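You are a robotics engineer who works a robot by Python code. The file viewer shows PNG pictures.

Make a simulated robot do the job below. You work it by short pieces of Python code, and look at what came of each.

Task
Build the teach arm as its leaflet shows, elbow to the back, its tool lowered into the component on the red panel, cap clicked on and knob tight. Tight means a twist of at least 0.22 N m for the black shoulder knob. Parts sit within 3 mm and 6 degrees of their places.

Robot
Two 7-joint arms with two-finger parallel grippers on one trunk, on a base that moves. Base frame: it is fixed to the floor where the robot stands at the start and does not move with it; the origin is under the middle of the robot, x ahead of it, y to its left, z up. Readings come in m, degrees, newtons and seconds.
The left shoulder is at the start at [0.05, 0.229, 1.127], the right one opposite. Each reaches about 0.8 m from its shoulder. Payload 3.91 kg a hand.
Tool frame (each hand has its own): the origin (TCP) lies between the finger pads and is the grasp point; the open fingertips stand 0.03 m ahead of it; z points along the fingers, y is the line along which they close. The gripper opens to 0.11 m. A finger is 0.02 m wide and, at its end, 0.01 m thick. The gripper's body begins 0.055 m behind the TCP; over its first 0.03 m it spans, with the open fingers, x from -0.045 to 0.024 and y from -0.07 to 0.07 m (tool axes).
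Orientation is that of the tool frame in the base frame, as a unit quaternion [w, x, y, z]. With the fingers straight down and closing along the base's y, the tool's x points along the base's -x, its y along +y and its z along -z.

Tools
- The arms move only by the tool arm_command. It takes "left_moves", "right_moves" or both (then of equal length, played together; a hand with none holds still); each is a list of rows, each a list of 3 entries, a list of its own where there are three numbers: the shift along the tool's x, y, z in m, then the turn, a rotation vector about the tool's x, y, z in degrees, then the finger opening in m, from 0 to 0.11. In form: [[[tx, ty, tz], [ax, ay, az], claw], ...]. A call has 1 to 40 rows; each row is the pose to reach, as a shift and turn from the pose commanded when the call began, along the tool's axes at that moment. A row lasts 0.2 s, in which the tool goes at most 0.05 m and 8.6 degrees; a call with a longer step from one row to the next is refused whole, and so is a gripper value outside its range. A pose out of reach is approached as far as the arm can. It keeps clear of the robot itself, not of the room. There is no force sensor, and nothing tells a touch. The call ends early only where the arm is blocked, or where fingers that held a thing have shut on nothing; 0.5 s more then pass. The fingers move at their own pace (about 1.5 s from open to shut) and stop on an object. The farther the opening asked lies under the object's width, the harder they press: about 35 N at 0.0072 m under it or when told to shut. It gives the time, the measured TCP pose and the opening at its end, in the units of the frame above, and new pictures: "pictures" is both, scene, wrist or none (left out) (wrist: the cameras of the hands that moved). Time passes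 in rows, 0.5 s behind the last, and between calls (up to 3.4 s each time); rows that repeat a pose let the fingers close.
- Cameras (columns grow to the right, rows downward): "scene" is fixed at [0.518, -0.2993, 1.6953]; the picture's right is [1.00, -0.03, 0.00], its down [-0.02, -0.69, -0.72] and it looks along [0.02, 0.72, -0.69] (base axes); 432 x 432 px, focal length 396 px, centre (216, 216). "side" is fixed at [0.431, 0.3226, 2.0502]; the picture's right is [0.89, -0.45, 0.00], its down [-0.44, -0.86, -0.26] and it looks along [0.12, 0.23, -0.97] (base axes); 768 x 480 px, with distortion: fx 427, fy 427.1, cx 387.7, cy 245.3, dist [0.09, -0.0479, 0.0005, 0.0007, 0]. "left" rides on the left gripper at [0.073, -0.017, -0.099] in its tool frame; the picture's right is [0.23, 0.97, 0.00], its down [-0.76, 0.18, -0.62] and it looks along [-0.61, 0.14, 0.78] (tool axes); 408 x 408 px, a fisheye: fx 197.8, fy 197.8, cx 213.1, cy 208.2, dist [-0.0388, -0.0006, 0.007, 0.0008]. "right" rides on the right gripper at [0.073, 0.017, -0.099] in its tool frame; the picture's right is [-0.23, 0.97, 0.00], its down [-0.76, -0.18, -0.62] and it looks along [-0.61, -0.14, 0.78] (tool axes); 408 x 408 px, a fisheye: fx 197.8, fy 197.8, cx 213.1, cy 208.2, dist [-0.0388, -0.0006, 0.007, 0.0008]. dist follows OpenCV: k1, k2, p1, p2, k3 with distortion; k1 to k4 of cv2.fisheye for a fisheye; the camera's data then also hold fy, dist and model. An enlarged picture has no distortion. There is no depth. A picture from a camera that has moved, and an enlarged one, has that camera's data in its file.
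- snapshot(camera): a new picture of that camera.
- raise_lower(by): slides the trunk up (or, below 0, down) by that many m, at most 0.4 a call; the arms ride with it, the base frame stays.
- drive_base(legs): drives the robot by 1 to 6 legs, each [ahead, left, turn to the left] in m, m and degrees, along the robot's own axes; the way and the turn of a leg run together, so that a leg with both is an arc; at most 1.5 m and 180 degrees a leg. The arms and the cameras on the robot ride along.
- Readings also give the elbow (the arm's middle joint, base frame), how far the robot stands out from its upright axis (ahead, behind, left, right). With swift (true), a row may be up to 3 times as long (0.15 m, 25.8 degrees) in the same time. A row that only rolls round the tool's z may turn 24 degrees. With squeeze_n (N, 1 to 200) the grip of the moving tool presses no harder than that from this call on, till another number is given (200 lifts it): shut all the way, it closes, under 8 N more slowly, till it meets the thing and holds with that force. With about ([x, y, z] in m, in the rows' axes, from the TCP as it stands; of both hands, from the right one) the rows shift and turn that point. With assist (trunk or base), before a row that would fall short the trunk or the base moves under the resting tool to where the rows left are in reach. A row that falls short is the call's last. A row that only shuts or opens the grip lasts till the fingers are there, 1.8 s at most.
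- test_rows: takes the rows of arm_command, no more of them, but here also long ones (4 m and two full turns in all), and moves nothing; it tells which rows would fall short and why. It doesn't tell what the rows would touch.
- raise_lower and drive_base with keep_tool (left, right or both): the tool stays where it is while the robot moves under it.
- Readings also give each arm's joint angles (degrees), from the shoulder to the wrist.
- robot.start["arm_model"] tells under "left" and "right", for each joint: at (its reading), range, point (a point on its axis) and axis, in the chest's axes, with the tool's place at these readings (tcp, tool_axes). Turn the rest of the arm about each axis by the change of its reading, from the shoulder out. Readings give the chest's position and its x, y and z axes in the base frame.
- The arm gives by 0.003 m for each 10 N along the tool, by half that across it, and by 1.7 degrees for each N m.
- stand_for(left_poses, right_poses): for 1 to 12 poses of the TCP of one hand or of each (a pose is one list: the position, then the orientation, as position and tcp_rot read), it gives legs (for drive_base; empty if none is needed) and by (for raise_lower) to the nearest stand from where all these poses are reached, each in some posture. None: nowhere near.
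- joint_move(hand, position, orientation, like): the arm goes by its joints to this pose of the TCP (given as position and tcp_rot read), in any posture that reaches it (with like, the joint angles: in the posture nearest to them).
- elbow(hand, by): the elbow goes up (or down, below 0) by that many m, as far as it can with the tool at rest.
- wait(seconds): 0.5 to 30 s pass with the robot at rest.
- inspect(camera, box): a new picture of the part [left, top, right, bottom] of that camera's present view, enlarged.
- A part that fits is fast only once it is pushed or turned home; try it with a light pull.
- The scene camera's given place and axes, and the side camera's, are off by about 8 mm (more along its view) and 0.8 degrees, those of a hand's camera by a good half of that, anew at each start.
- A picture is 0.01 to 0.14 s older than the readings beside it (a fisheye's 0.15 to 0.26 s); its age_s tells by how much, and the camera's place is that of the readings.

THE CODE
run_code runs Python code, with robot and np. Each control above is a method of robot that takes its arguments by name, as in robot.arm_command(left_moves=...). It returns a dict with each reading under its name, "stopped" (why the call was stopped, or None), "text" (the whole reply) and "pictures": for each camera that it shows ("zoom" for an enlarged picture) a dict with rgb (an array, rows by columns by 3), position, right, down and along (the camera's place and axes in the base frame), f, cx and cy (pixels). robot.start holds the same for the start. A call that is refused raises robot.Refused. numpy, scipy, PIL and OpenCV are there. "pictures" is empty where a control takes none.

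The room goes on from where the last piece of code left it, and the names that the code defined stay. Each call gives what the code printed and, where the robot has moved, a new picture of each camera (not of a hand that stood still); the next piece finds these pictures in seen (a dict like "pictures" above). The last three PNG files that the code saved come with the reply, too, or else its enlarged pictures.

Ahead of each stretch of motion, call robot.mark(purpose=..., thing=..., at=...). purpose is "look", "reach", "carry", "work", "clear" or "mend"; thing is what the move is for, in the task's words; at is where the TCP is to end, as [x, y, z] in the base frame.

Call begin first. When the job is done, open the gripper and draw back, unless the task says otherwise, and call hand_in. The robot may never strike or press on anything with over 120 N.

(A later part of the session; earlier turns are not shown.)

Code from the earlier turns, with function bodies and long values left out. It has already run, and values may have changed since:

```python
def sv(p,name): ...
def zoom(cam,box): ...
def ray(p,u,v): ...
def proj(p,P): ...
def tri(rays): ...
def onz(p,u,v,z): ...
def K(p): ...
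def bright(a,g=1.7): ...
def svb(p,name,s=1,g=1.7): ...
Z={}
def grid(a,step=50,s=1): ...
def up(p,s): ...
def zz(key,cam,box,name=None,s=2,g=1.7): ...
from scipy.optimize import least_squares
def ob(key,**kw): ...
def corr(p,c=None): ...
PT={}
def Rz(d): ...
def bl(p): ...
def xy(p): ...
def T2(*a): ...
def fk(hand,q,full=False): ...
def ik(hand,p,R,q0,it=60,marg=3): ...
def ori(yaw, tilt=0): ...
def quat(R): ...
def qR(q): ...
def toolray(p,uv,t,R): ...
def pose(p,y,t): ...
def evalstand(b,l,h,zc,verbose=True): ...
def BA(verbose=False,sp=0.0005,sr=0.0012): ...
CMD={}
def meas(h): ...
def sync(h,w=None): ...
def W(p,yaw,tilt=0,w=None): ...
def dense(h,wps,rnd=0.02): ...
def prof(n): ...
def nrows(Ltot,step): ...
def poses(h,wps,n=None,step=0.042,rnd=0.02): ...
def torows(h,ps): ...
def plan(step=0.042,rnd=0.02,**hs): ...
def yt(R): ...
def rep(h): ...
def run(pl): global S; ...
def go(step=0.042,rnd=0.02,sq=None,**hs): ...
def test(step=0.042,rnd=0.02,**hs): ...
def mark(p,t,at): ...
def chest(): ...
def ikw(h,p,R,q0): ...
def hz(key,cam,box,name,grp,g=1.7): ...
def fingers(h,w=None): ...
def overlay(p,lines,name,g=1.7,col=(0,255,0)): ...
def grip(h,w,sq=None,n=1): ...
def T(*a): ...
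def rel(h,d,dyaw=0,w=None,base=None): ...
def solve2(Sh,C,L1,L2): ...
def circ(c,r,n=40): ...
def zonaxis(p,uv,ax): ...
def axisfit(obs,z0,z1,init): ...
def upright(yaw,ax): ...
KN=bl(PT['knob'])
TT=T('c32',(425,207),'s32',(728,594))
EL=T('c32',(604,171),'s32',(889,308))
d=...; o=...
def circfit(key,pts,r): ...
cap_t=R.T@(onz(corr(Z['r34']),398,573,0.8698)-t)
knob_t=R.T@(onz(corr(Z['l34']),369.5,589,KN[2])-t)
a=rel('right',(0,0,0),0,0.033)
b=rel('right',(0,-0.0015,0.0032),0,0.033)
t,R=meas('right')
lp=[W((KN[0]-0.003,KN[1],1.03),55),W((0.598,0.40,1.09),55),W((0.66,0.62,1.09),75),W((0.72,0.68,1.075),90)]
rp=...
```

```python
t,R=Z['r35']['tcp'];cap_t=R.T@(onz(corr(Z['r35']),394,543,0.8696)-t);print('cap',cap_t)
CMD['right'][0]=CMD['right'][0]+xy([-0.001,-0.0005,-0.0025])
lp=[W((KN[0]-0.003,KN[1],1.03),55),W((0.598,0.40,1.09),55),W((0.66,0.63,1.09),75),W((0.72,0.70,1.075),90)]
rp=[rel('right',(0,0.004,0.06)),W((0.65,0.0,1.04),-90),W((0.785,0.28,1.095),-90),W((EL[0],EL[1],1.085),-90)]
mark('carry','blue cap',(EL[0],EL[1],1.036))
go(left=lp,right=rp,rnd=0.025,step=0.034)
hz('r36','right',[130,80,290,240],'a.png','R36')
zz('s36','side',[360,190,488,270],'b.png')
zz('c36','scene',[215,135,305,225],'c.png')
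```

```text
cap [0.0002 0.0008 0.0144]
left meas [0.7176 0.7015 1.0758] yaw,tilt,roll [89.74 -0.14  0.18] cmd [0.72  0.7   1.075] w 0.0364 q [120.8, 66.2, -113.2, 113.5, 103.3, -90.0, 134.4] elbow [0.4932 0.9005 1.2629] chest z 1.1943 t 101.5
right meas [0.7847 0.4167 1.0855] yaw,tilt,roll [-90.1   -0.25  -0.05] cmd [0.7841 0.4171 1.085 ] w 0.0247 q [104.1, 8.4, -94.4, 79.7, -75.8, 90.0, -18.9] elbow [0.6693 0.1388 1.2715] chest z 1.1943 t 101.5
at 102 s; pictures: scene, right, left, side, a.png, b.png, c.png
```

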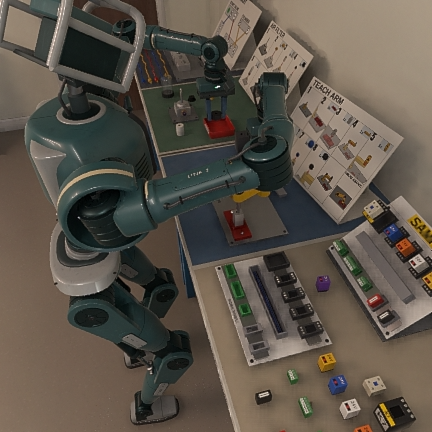

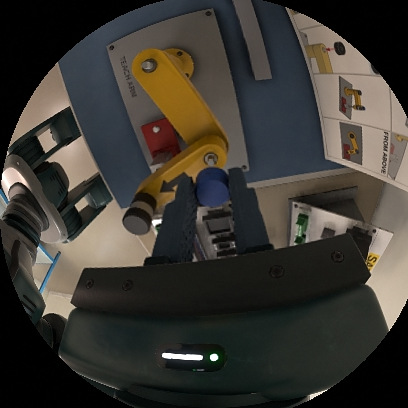

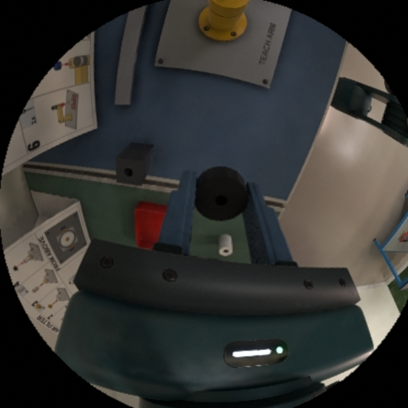

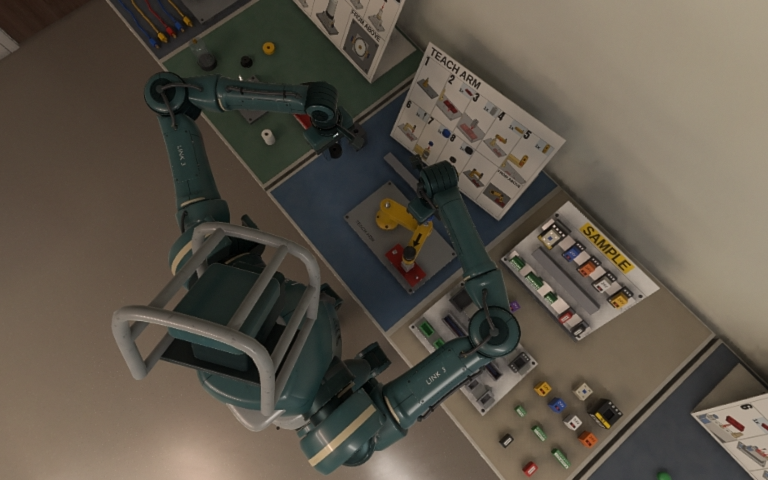

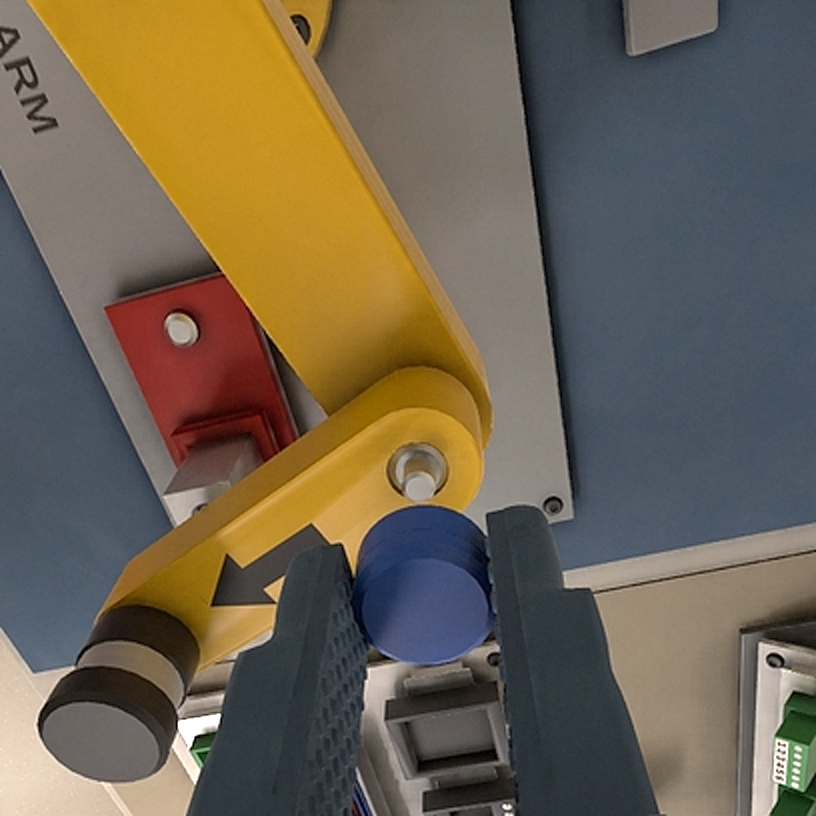

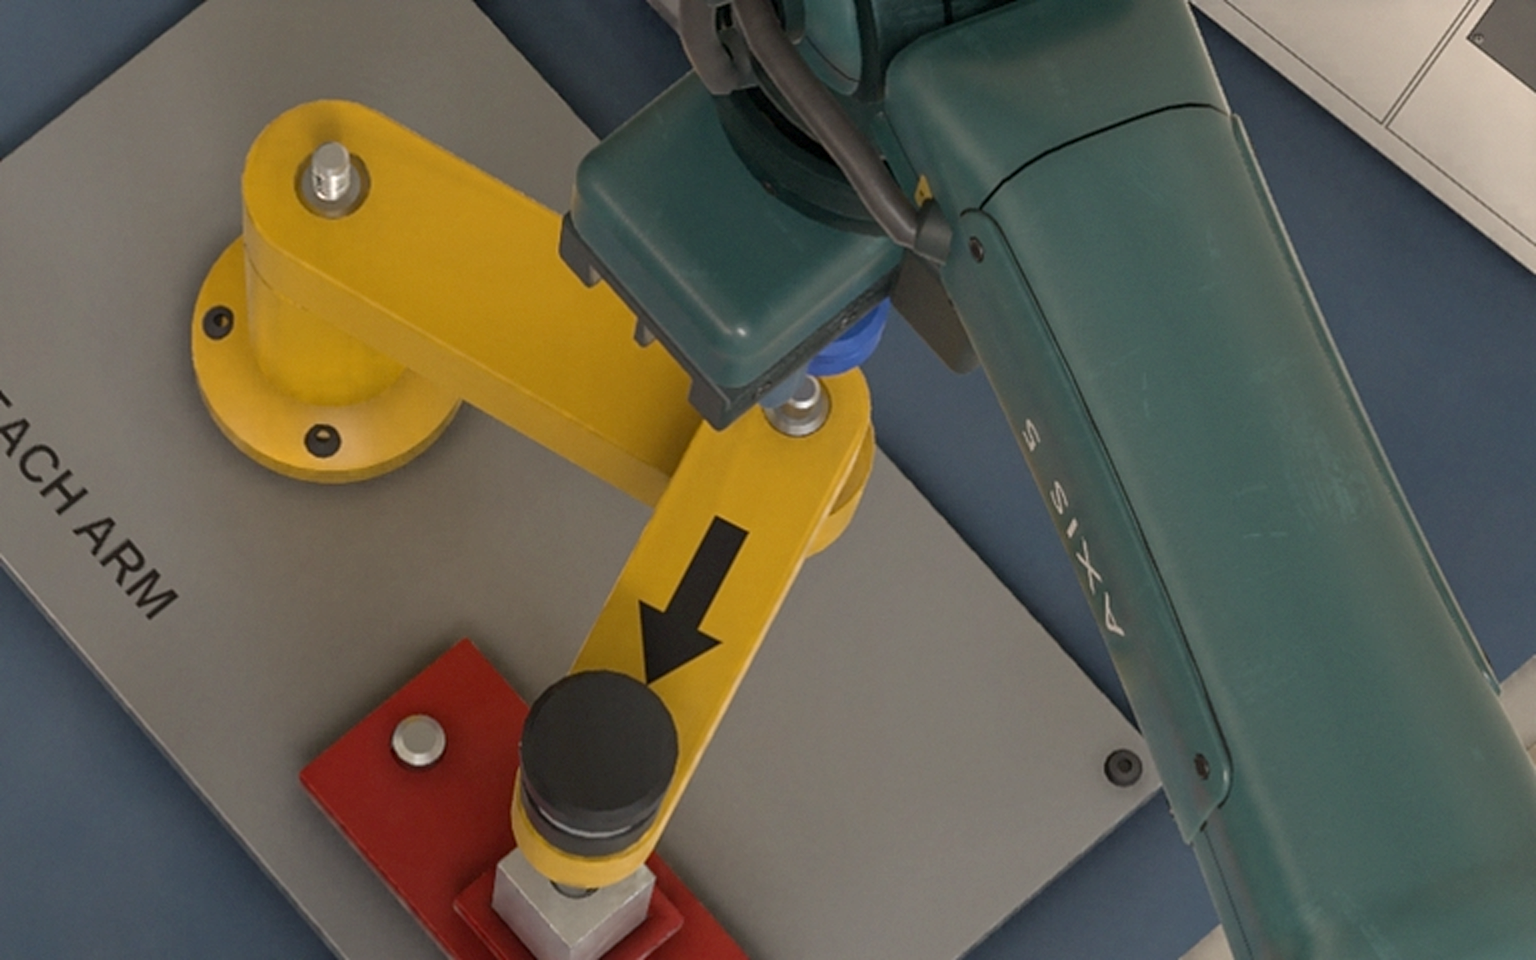

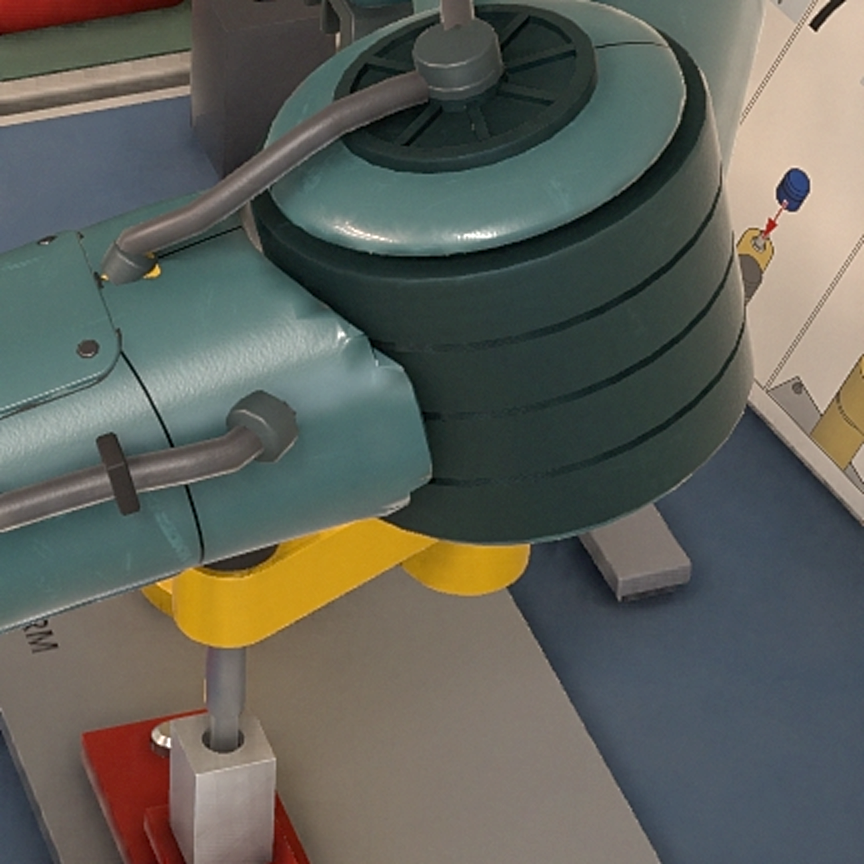

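```python
q=corr(Z['r36']);t,R=meas('right')
pin=bl(onz(q,420,486,1.0147));cz=t[2]-0.0146;c_=bl(onz(q,422,609,cz));print(pin,c_,pin-c_)
print('tool top',bl(onz(q,100,740,TT[2]))-TT,'sBR',bl(onz(q,554,507,PT['sBR'][2])-PT['sBR']),'pinB',bl(onz(q,181,331,0.881)-PT['pinB']))
d=pin-c_+0.7*bl(t-CMD['right'][0]);print(d)
assert np.abs(d[:2]).max()<0.004
go(right=[rel('right',(d[0]*.6,d[1]*.6,-0.037))],step=0.008)
hz('r37','right',[150,110,280,240],None,'R37');zz('s37','side',[360,190,488,270],None)
t,R=meas('right');cz=t[2]-0.0146
L=[circ((EL[0],EL[1],cz),0.011),circ((EL[0],EL[1],cz-0.016),0.013),circ((0.7836,0.4167,1.0058),0.0163),circ((0.7836,0.4167,0.9785),0.0163)]
overlay(Z['r37'],L,'a.png')
def crop(p,x0,y0,x1,y1,s):
    q=dict(p);q['rgb']=p['rgb'][y0:y1,x0:x1];q['cx']=p['cx']-x0;q['cy']=p['cy']-y0;return up(q,s)
Z['s37c']=crop(Z['s37'],680,260,930,510,3);overlay(Z['s37c'],L,'b.png')
```

```text
[0.7841 0.4138 1.0147] [0.7857 0.4166 1.0709] [-0.0016 -0.0027 -0.0562]
tool top [-0.0008 -0.0024  0.    ] sBR [ 0.0007 -0.0011  0.    ] pinB [ 0.0009 -0.0013  0.    ]
[-0.0012 -0.0031 -0.0558]
right meas [0.7829 0.4151 1.0509] yaw,tilt,roll [-90.1   -0.16   0.02] cmd [0.7833 0.4153 1.048 ] w 0.0247 q [101.9, 8.9, -97.6, 81.8, -77.6, 85.9, -17.9] elbow [0.6722 0.137  1.257 ] chest z 1.1943 t 103.3
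at 103 s; pictures: scene, right, side, a.png, b.png
```

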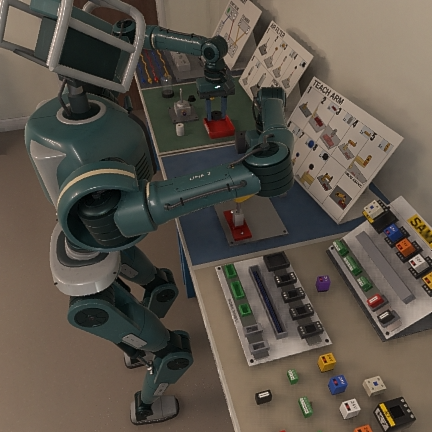

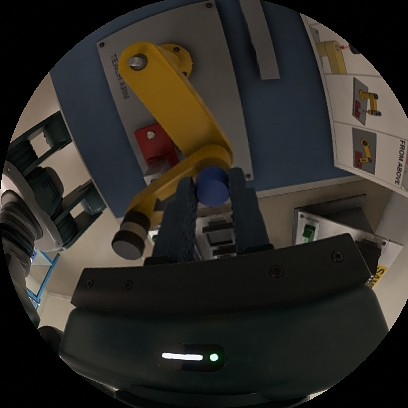

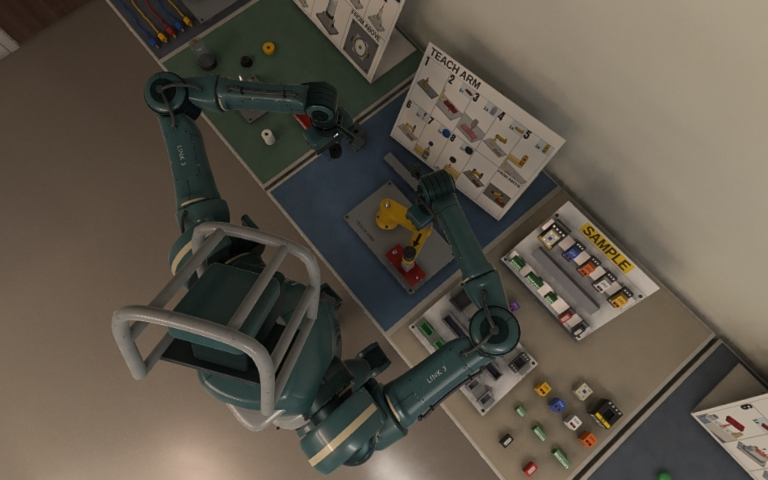

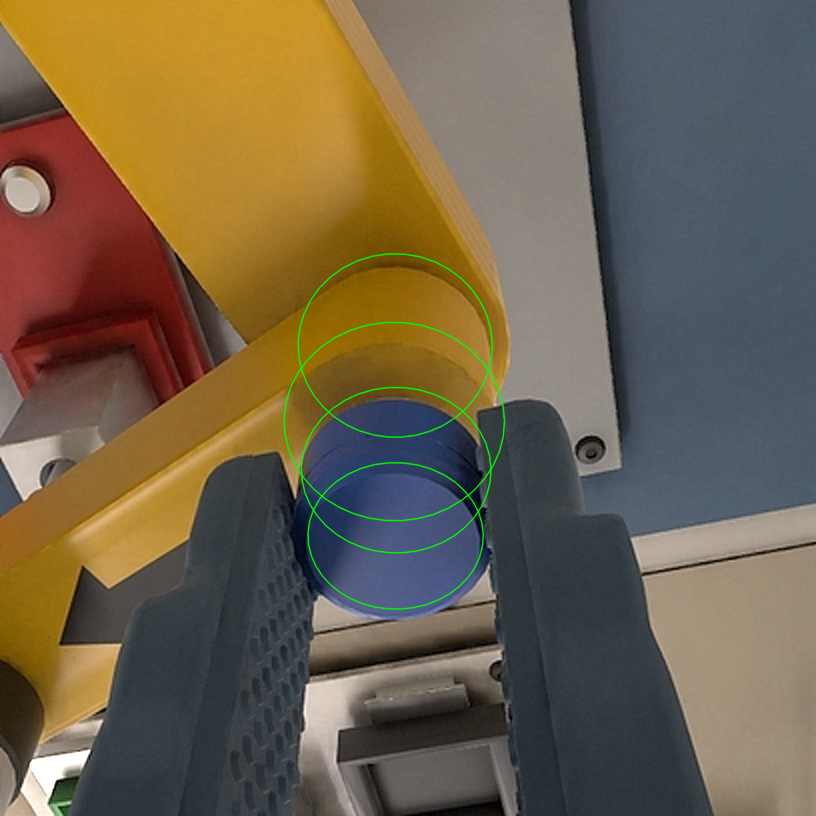

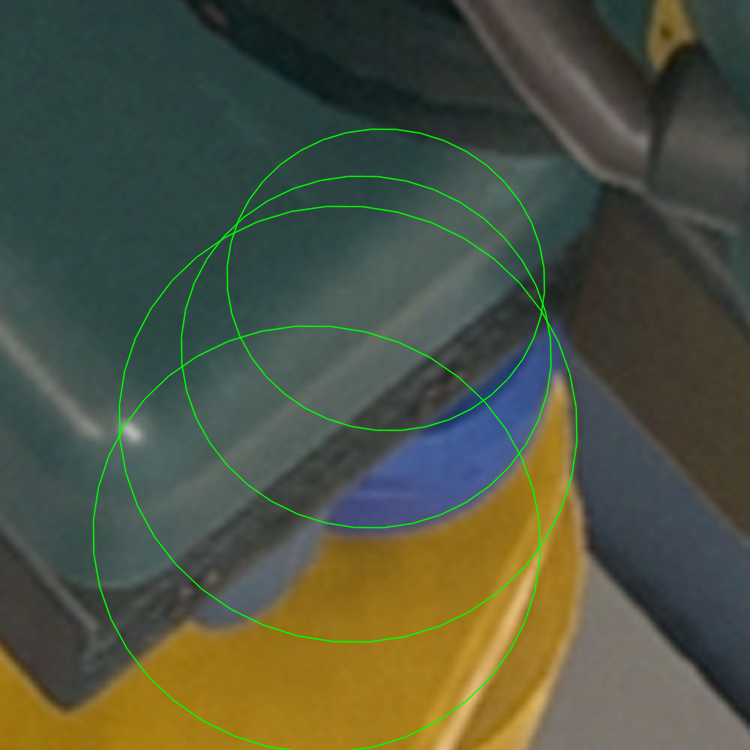

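```python
mark('work','blue cap pressed onto the elbow pin',(0.7833,0.4155,1.035))
go(right=[rel('right',(0.0001,0.0002,-0.0145))],step=0.003)
def capview(n):
    hz('r%d'%n,'right',[150,110,280,240],'a.png','R%d'%n);zz('s%d'%n,'side',[360,190,488,270],None)
    L=[circ((EL[0],EL[1],1.022),0.011),circ((EL[0],EL[1],1.006),0.013)]
    Z['sc']=crop(Z['s%d'%n],680,260,930,510,3);overlay(Z['sc'],L,'b.png')
    zz('c%d'%n,'scene',[215,155,287,227],'c.png')
capview(38)
```

```text
right meas [0.7826 0.4159 1.0388] yaw,tilt,roll [-90.19  -0.21   0.27] cmd [0.7834 0.4155 1.0335] w 0.0247 q [100.8, 9.0, -98.3, 82.3, -78.7, 84.6, -17.5] elbow [0.6728 0.1364 1.2496] chest z 1.1945 t 104.9
at 105 s; pictures: scene, right, side, a.png, b.png, c.png
```

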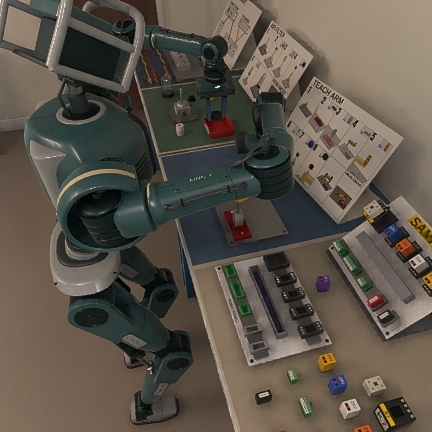

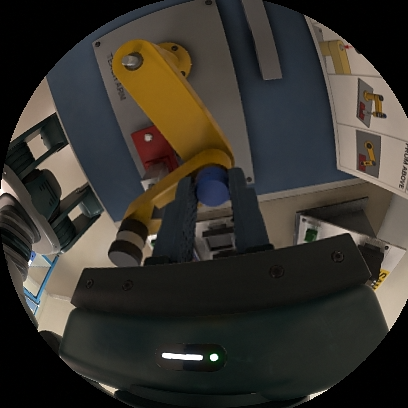

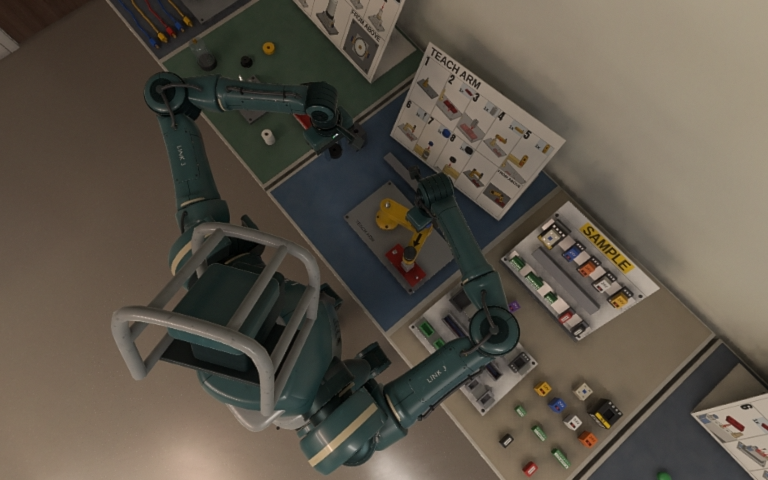

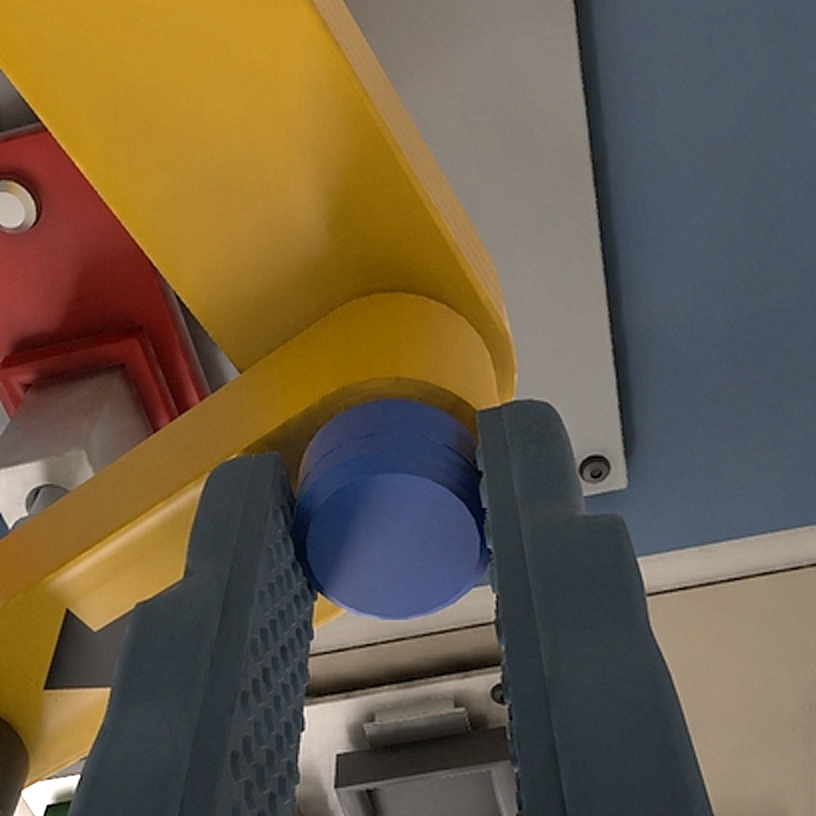

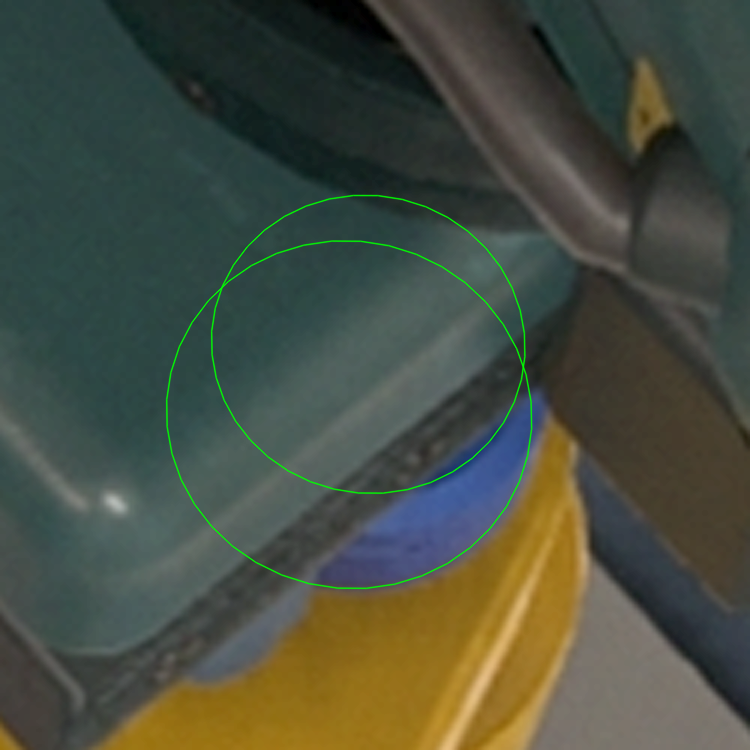

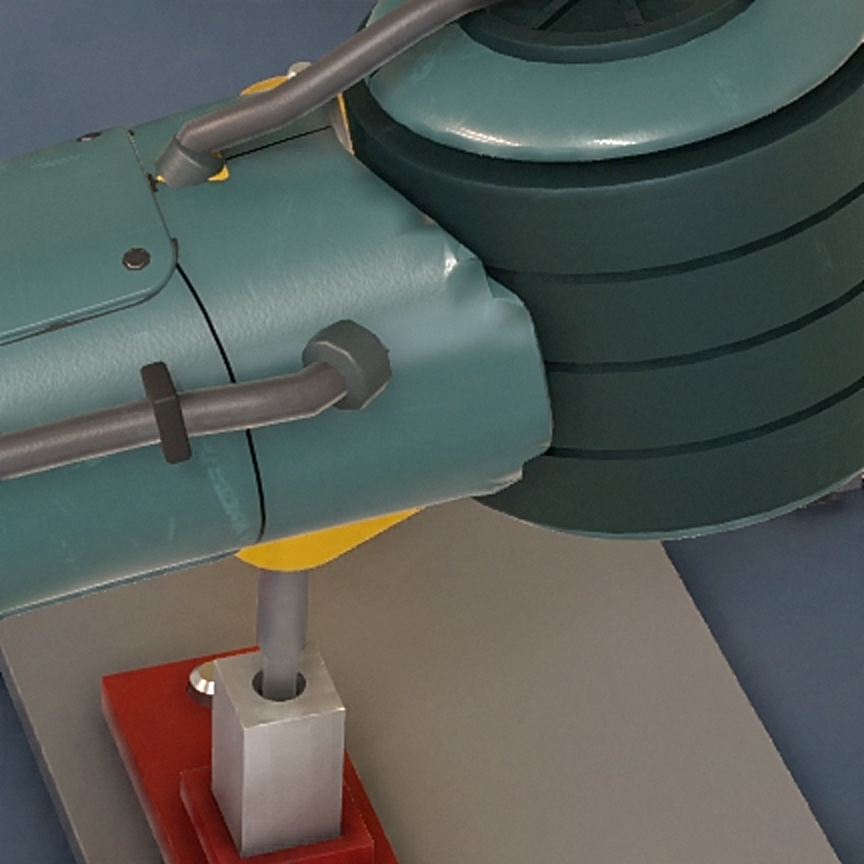

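```python
go(right=[rel('right',(0,0,-0.007))],step=0.002)
capview(39)
```

```text
right meas [0.7823 0.4143 1.0372] yaw,tilt,roll [-90.26  -0.46   0.22] cmd [0.7834 0.4155 1.0265] w 0.0247 q [100.5, 9.1, -98.3, 82.2, -78.9, 84.4, -17.8] elbow [0.6747 0.1346 1.2484] chest z 1.1959 t 106.2
at 106 s; pictures: scene, side, a.png, b.png, c.png
```

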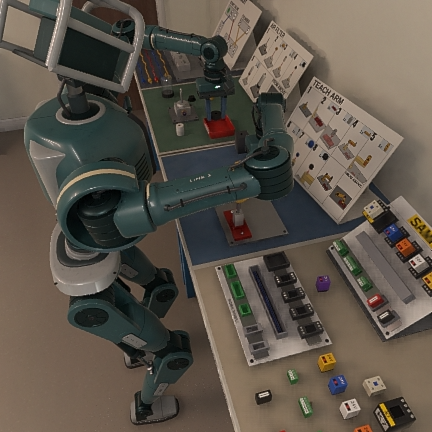

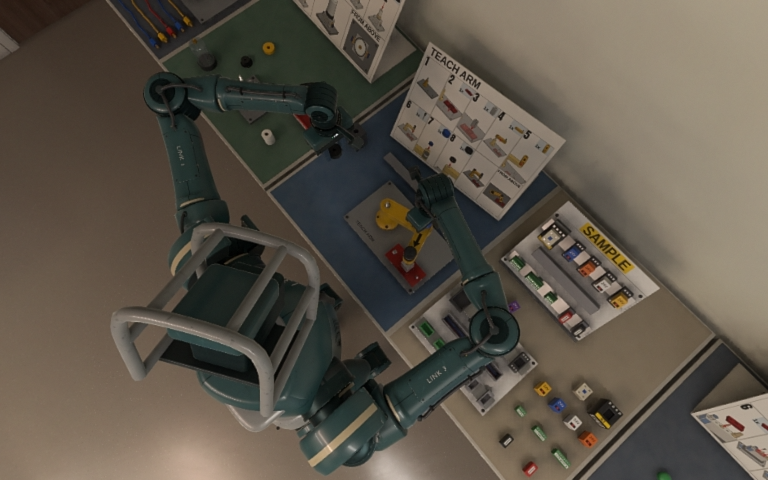

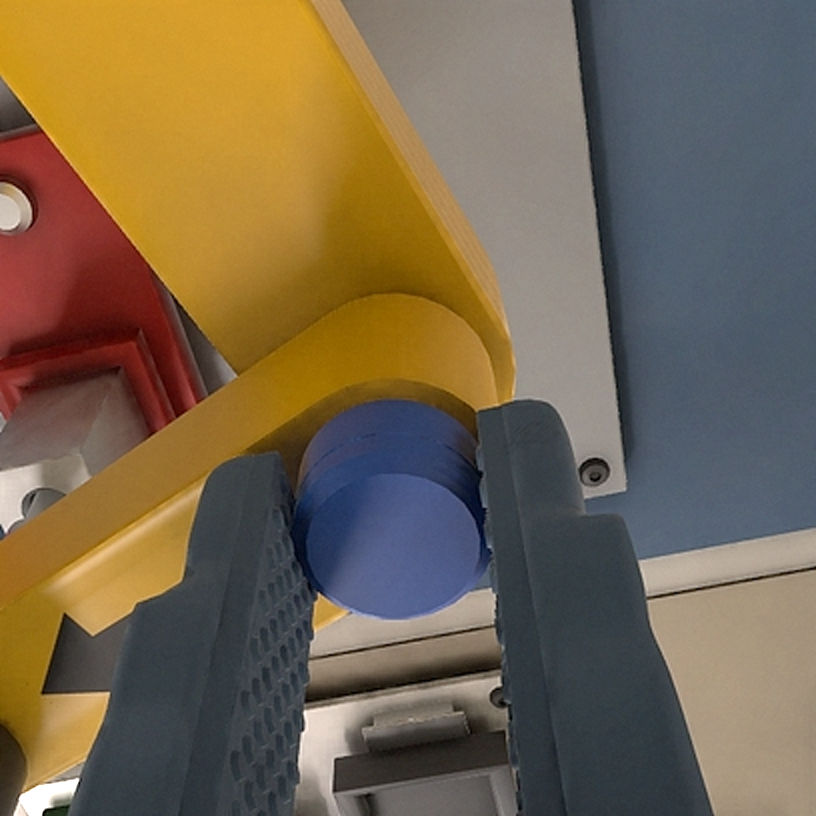

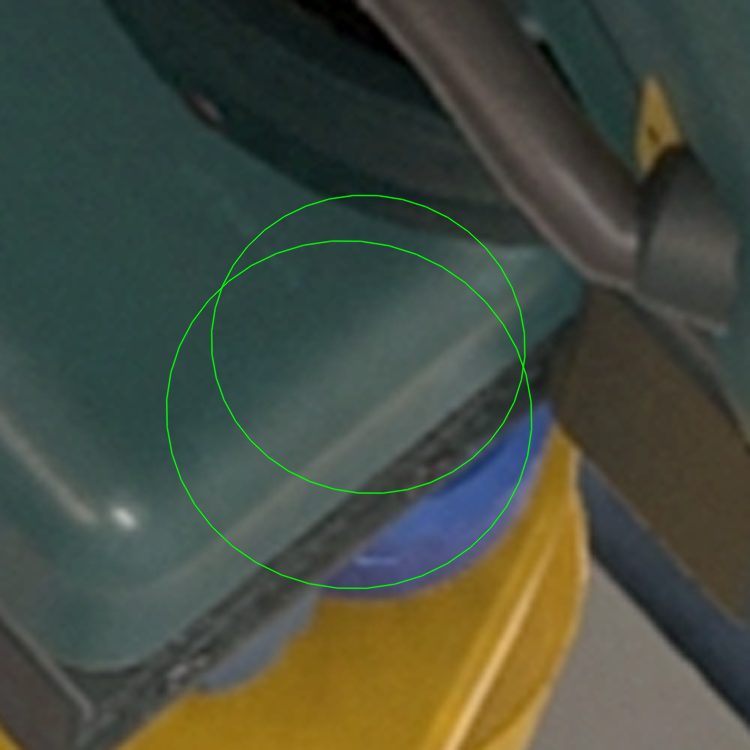

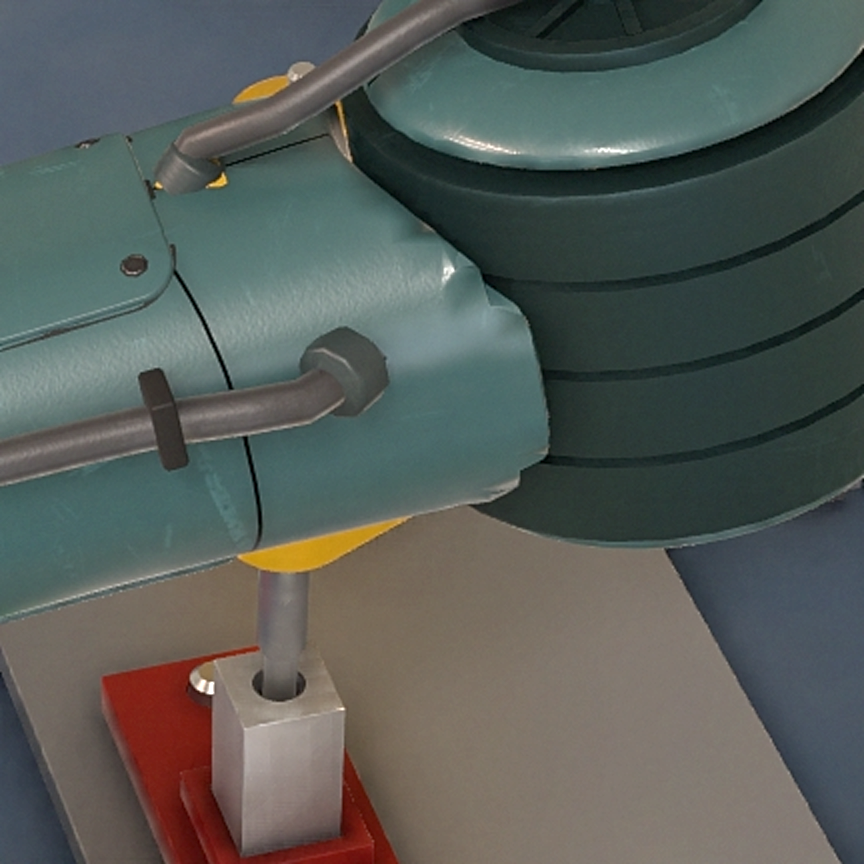

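```python
go(right=[rel('right',(0,0,-0.0045))],step=0.002)
capview(40)
```

```text
right meas [0.7829 0.4145 1.0364] yaw,tilt,roll [-90.35  -0.34   0.61] cmd [0.7834 0.4155 1.022 ] w 0.0248 q [100.4, 9.1, -98.4, 82.4, -79.2, 84.2, -17.5] elbow [0.6747 0.1346 1.2484] chest z 1.1958 t 107.3
at 107 s; pictures: scene, side, a.png, b.png, c.png
```

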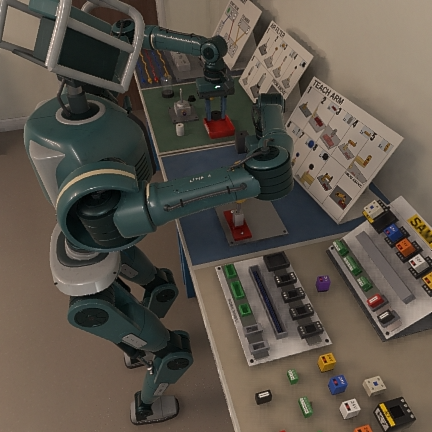

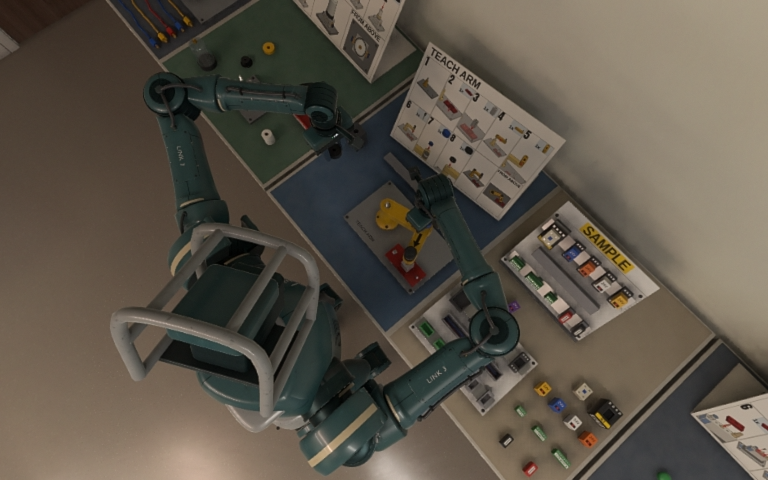

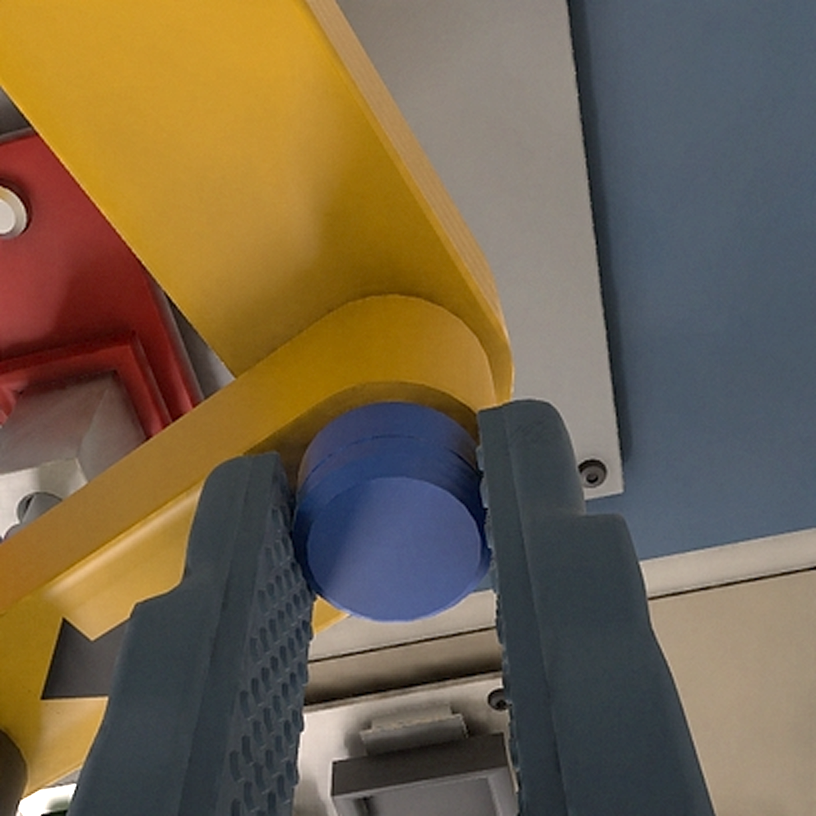

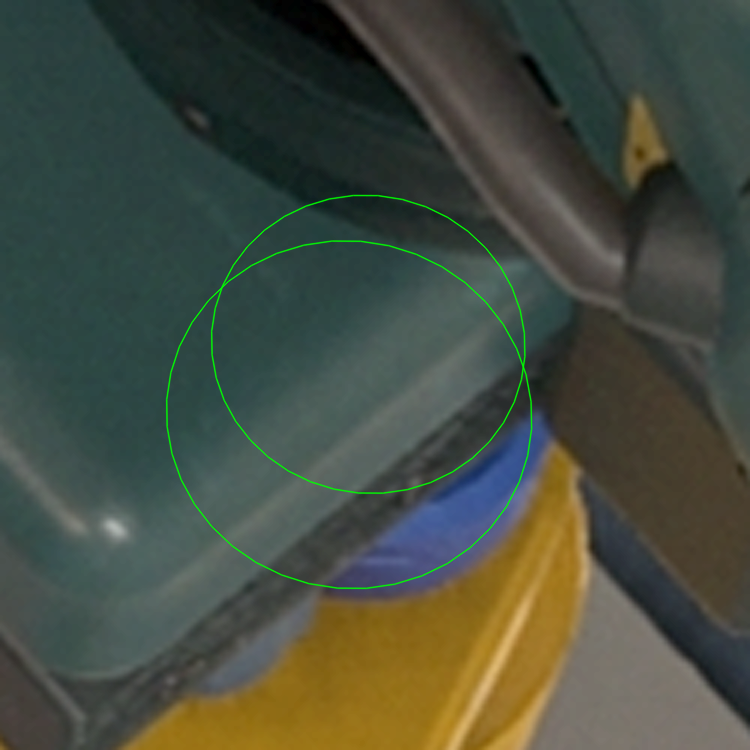

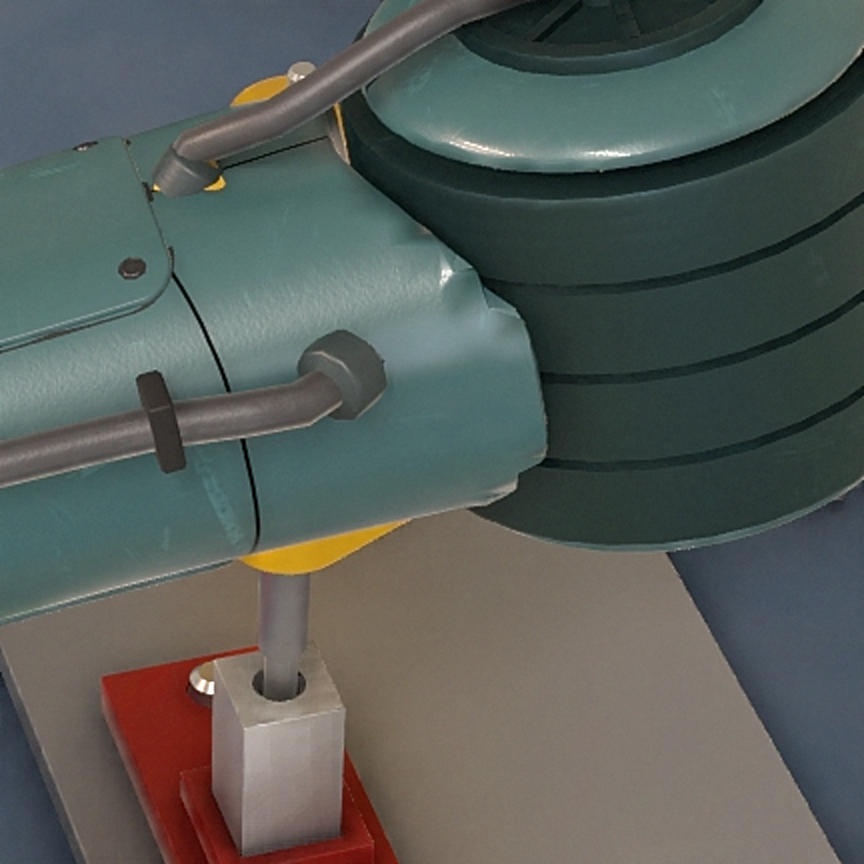

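```python
mark('work','blue cap, light pull to check the click',(0.7834,0.4155,1.041))
go(right=[rel('right',(0,0,0.019))],step=0.004)
capview(41)
```

```text
right meas [0.7833 0.4155 1.0419] yaw,tilt,roll [-90.19  -0.12   0.34] cmd [0.7834 0.4155 1.041 ] w 0.0247 q [101.1, 8.9, -98.0, 82.2, -78.5, 85.2, -17.7] elbow [0.6713 0.1357 1.2487] chest z 1.1953 t 109.1
at 109 s; pictures: scene, right, side, a.png, b.png, c.png
```

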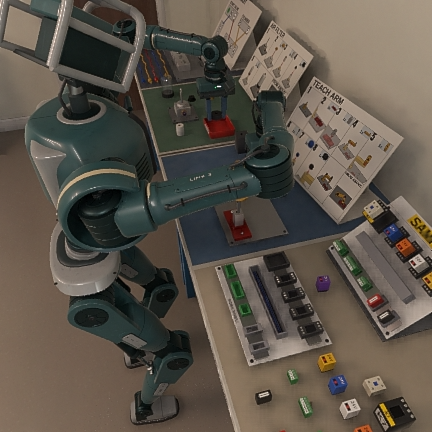

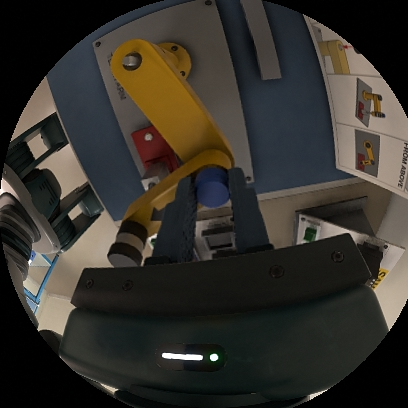

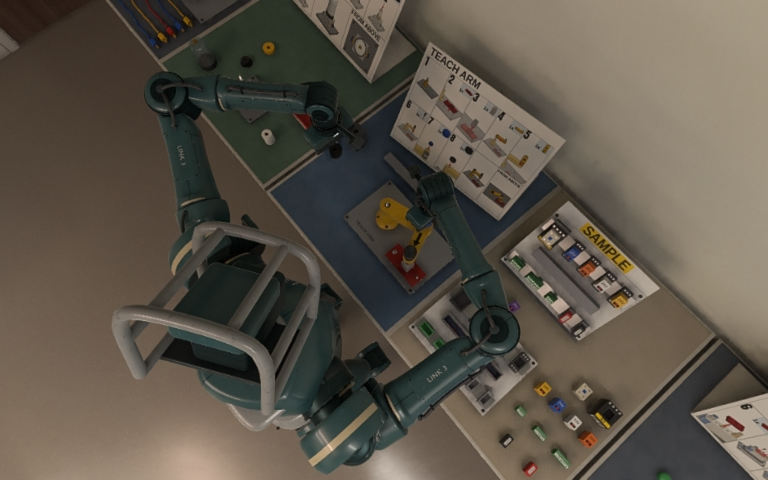

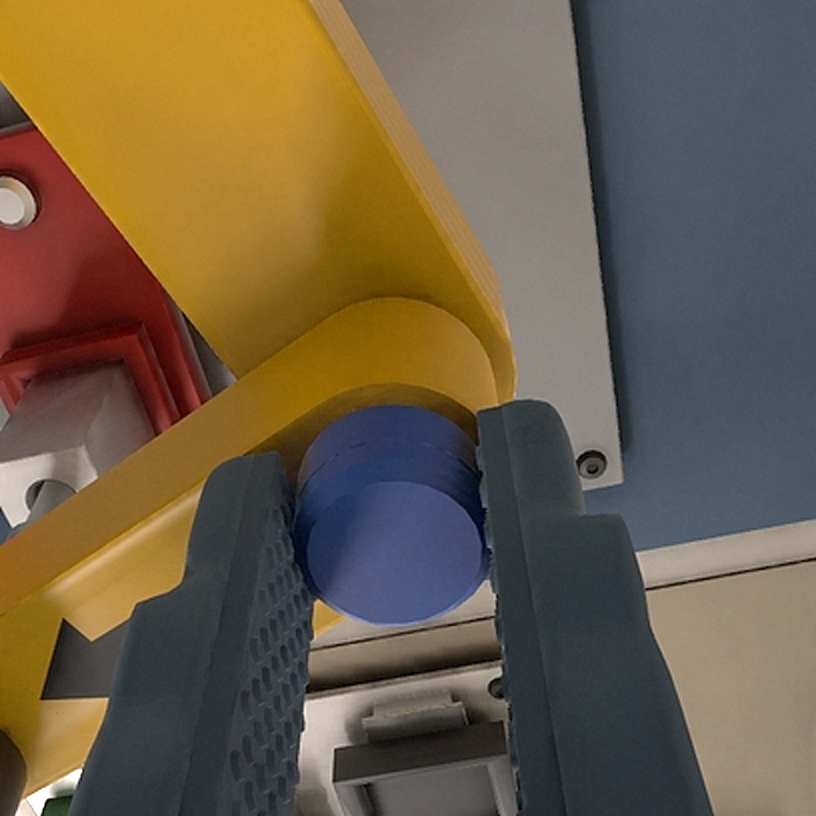

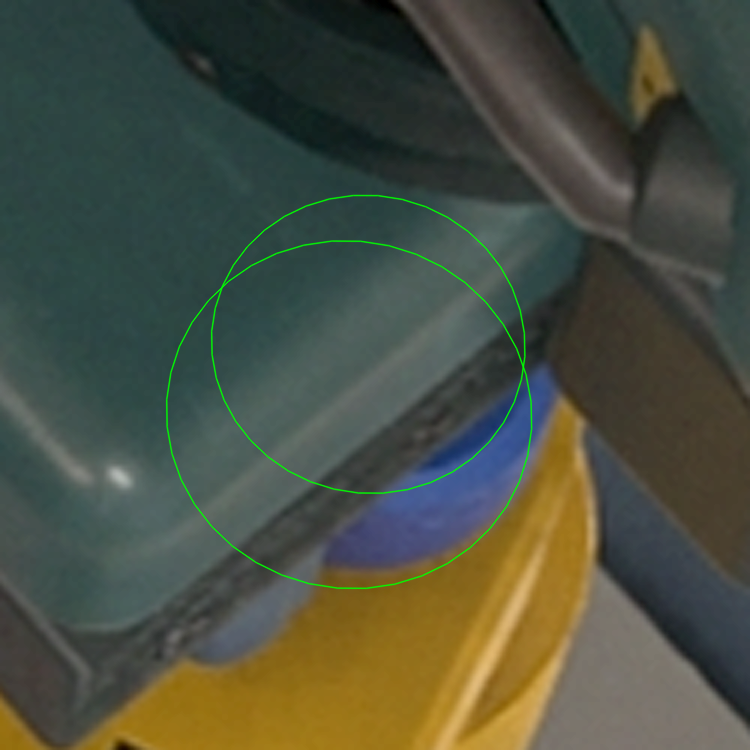

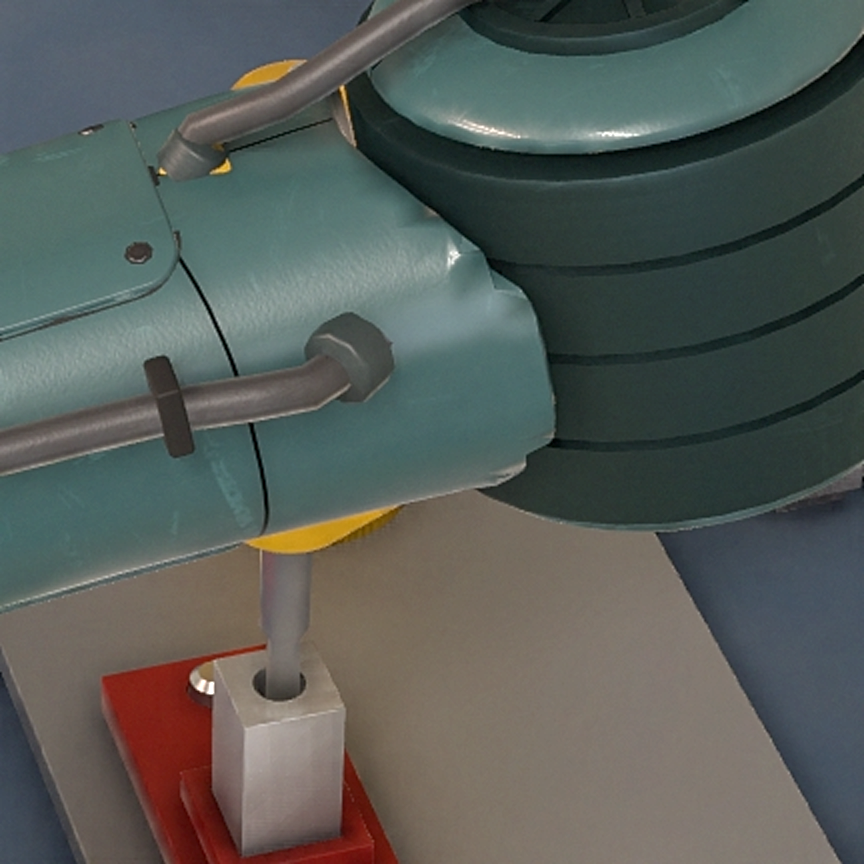

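```python
go(right=[rel('right',(-0.0003,0,-0.0075))],step=0.003)
mark('clear','blue cap',(0.66,0.0,1.03))
grip('right',0.042)
go(right=[rel('right',(0,0,0.062)),W((0.77,0.27,1.095),-90),W((0.66,-0.02,1.02),-90,0,0.06)],rnd=0.03)
zz('s42','side',[350,190,478,290],'a.png')
zz('c42','scene',[212,143,284,215],'b.png')
hz('l42','left',[150,0,310,120],'c.png','L42',2.0)
```

```text
right meas [0.7843 0.4163 1.0401] yaw,tilt,roll [-90.19  -0.55   0.14] cmd [0.7831 0.4155 1.0335] w 0.0247 q [100.6, 9.2, -98.0, 82.3, -78.8, 84.7, -17.7] elbow [0.6735 0.1333 1.2475] chest z 1.1955 t 110.2
right meas [0.7837 0.416  1.0368] yaw,tilt,roll [-90.35  -0.12   0.34] cmd [0.7831 0.4155 1.0335] w 0.0415 q [100.6, 9.0, -98.3, 82.2, -78.9, 84.8, -17.5] elbow [0.6735 0.1369 1.2464] chest z 1.1953 t 111.0
right meas [ 0.6591 -0.0193  1.0193] yaw,tilt,roll [-90.1   -0.21   0.27] cmd [ 0.66 -0.02  1.02] w 0.0598 q [100.0, 90.8, -97.3, 119.2, -88.7, 92.0, -61.3] elbow [ 0.3839 -0.1492  1.1948] chest z 1.1972 t 114.4
at 114 s; pictures: scene, right, side, a.png, b.png, c.png
```

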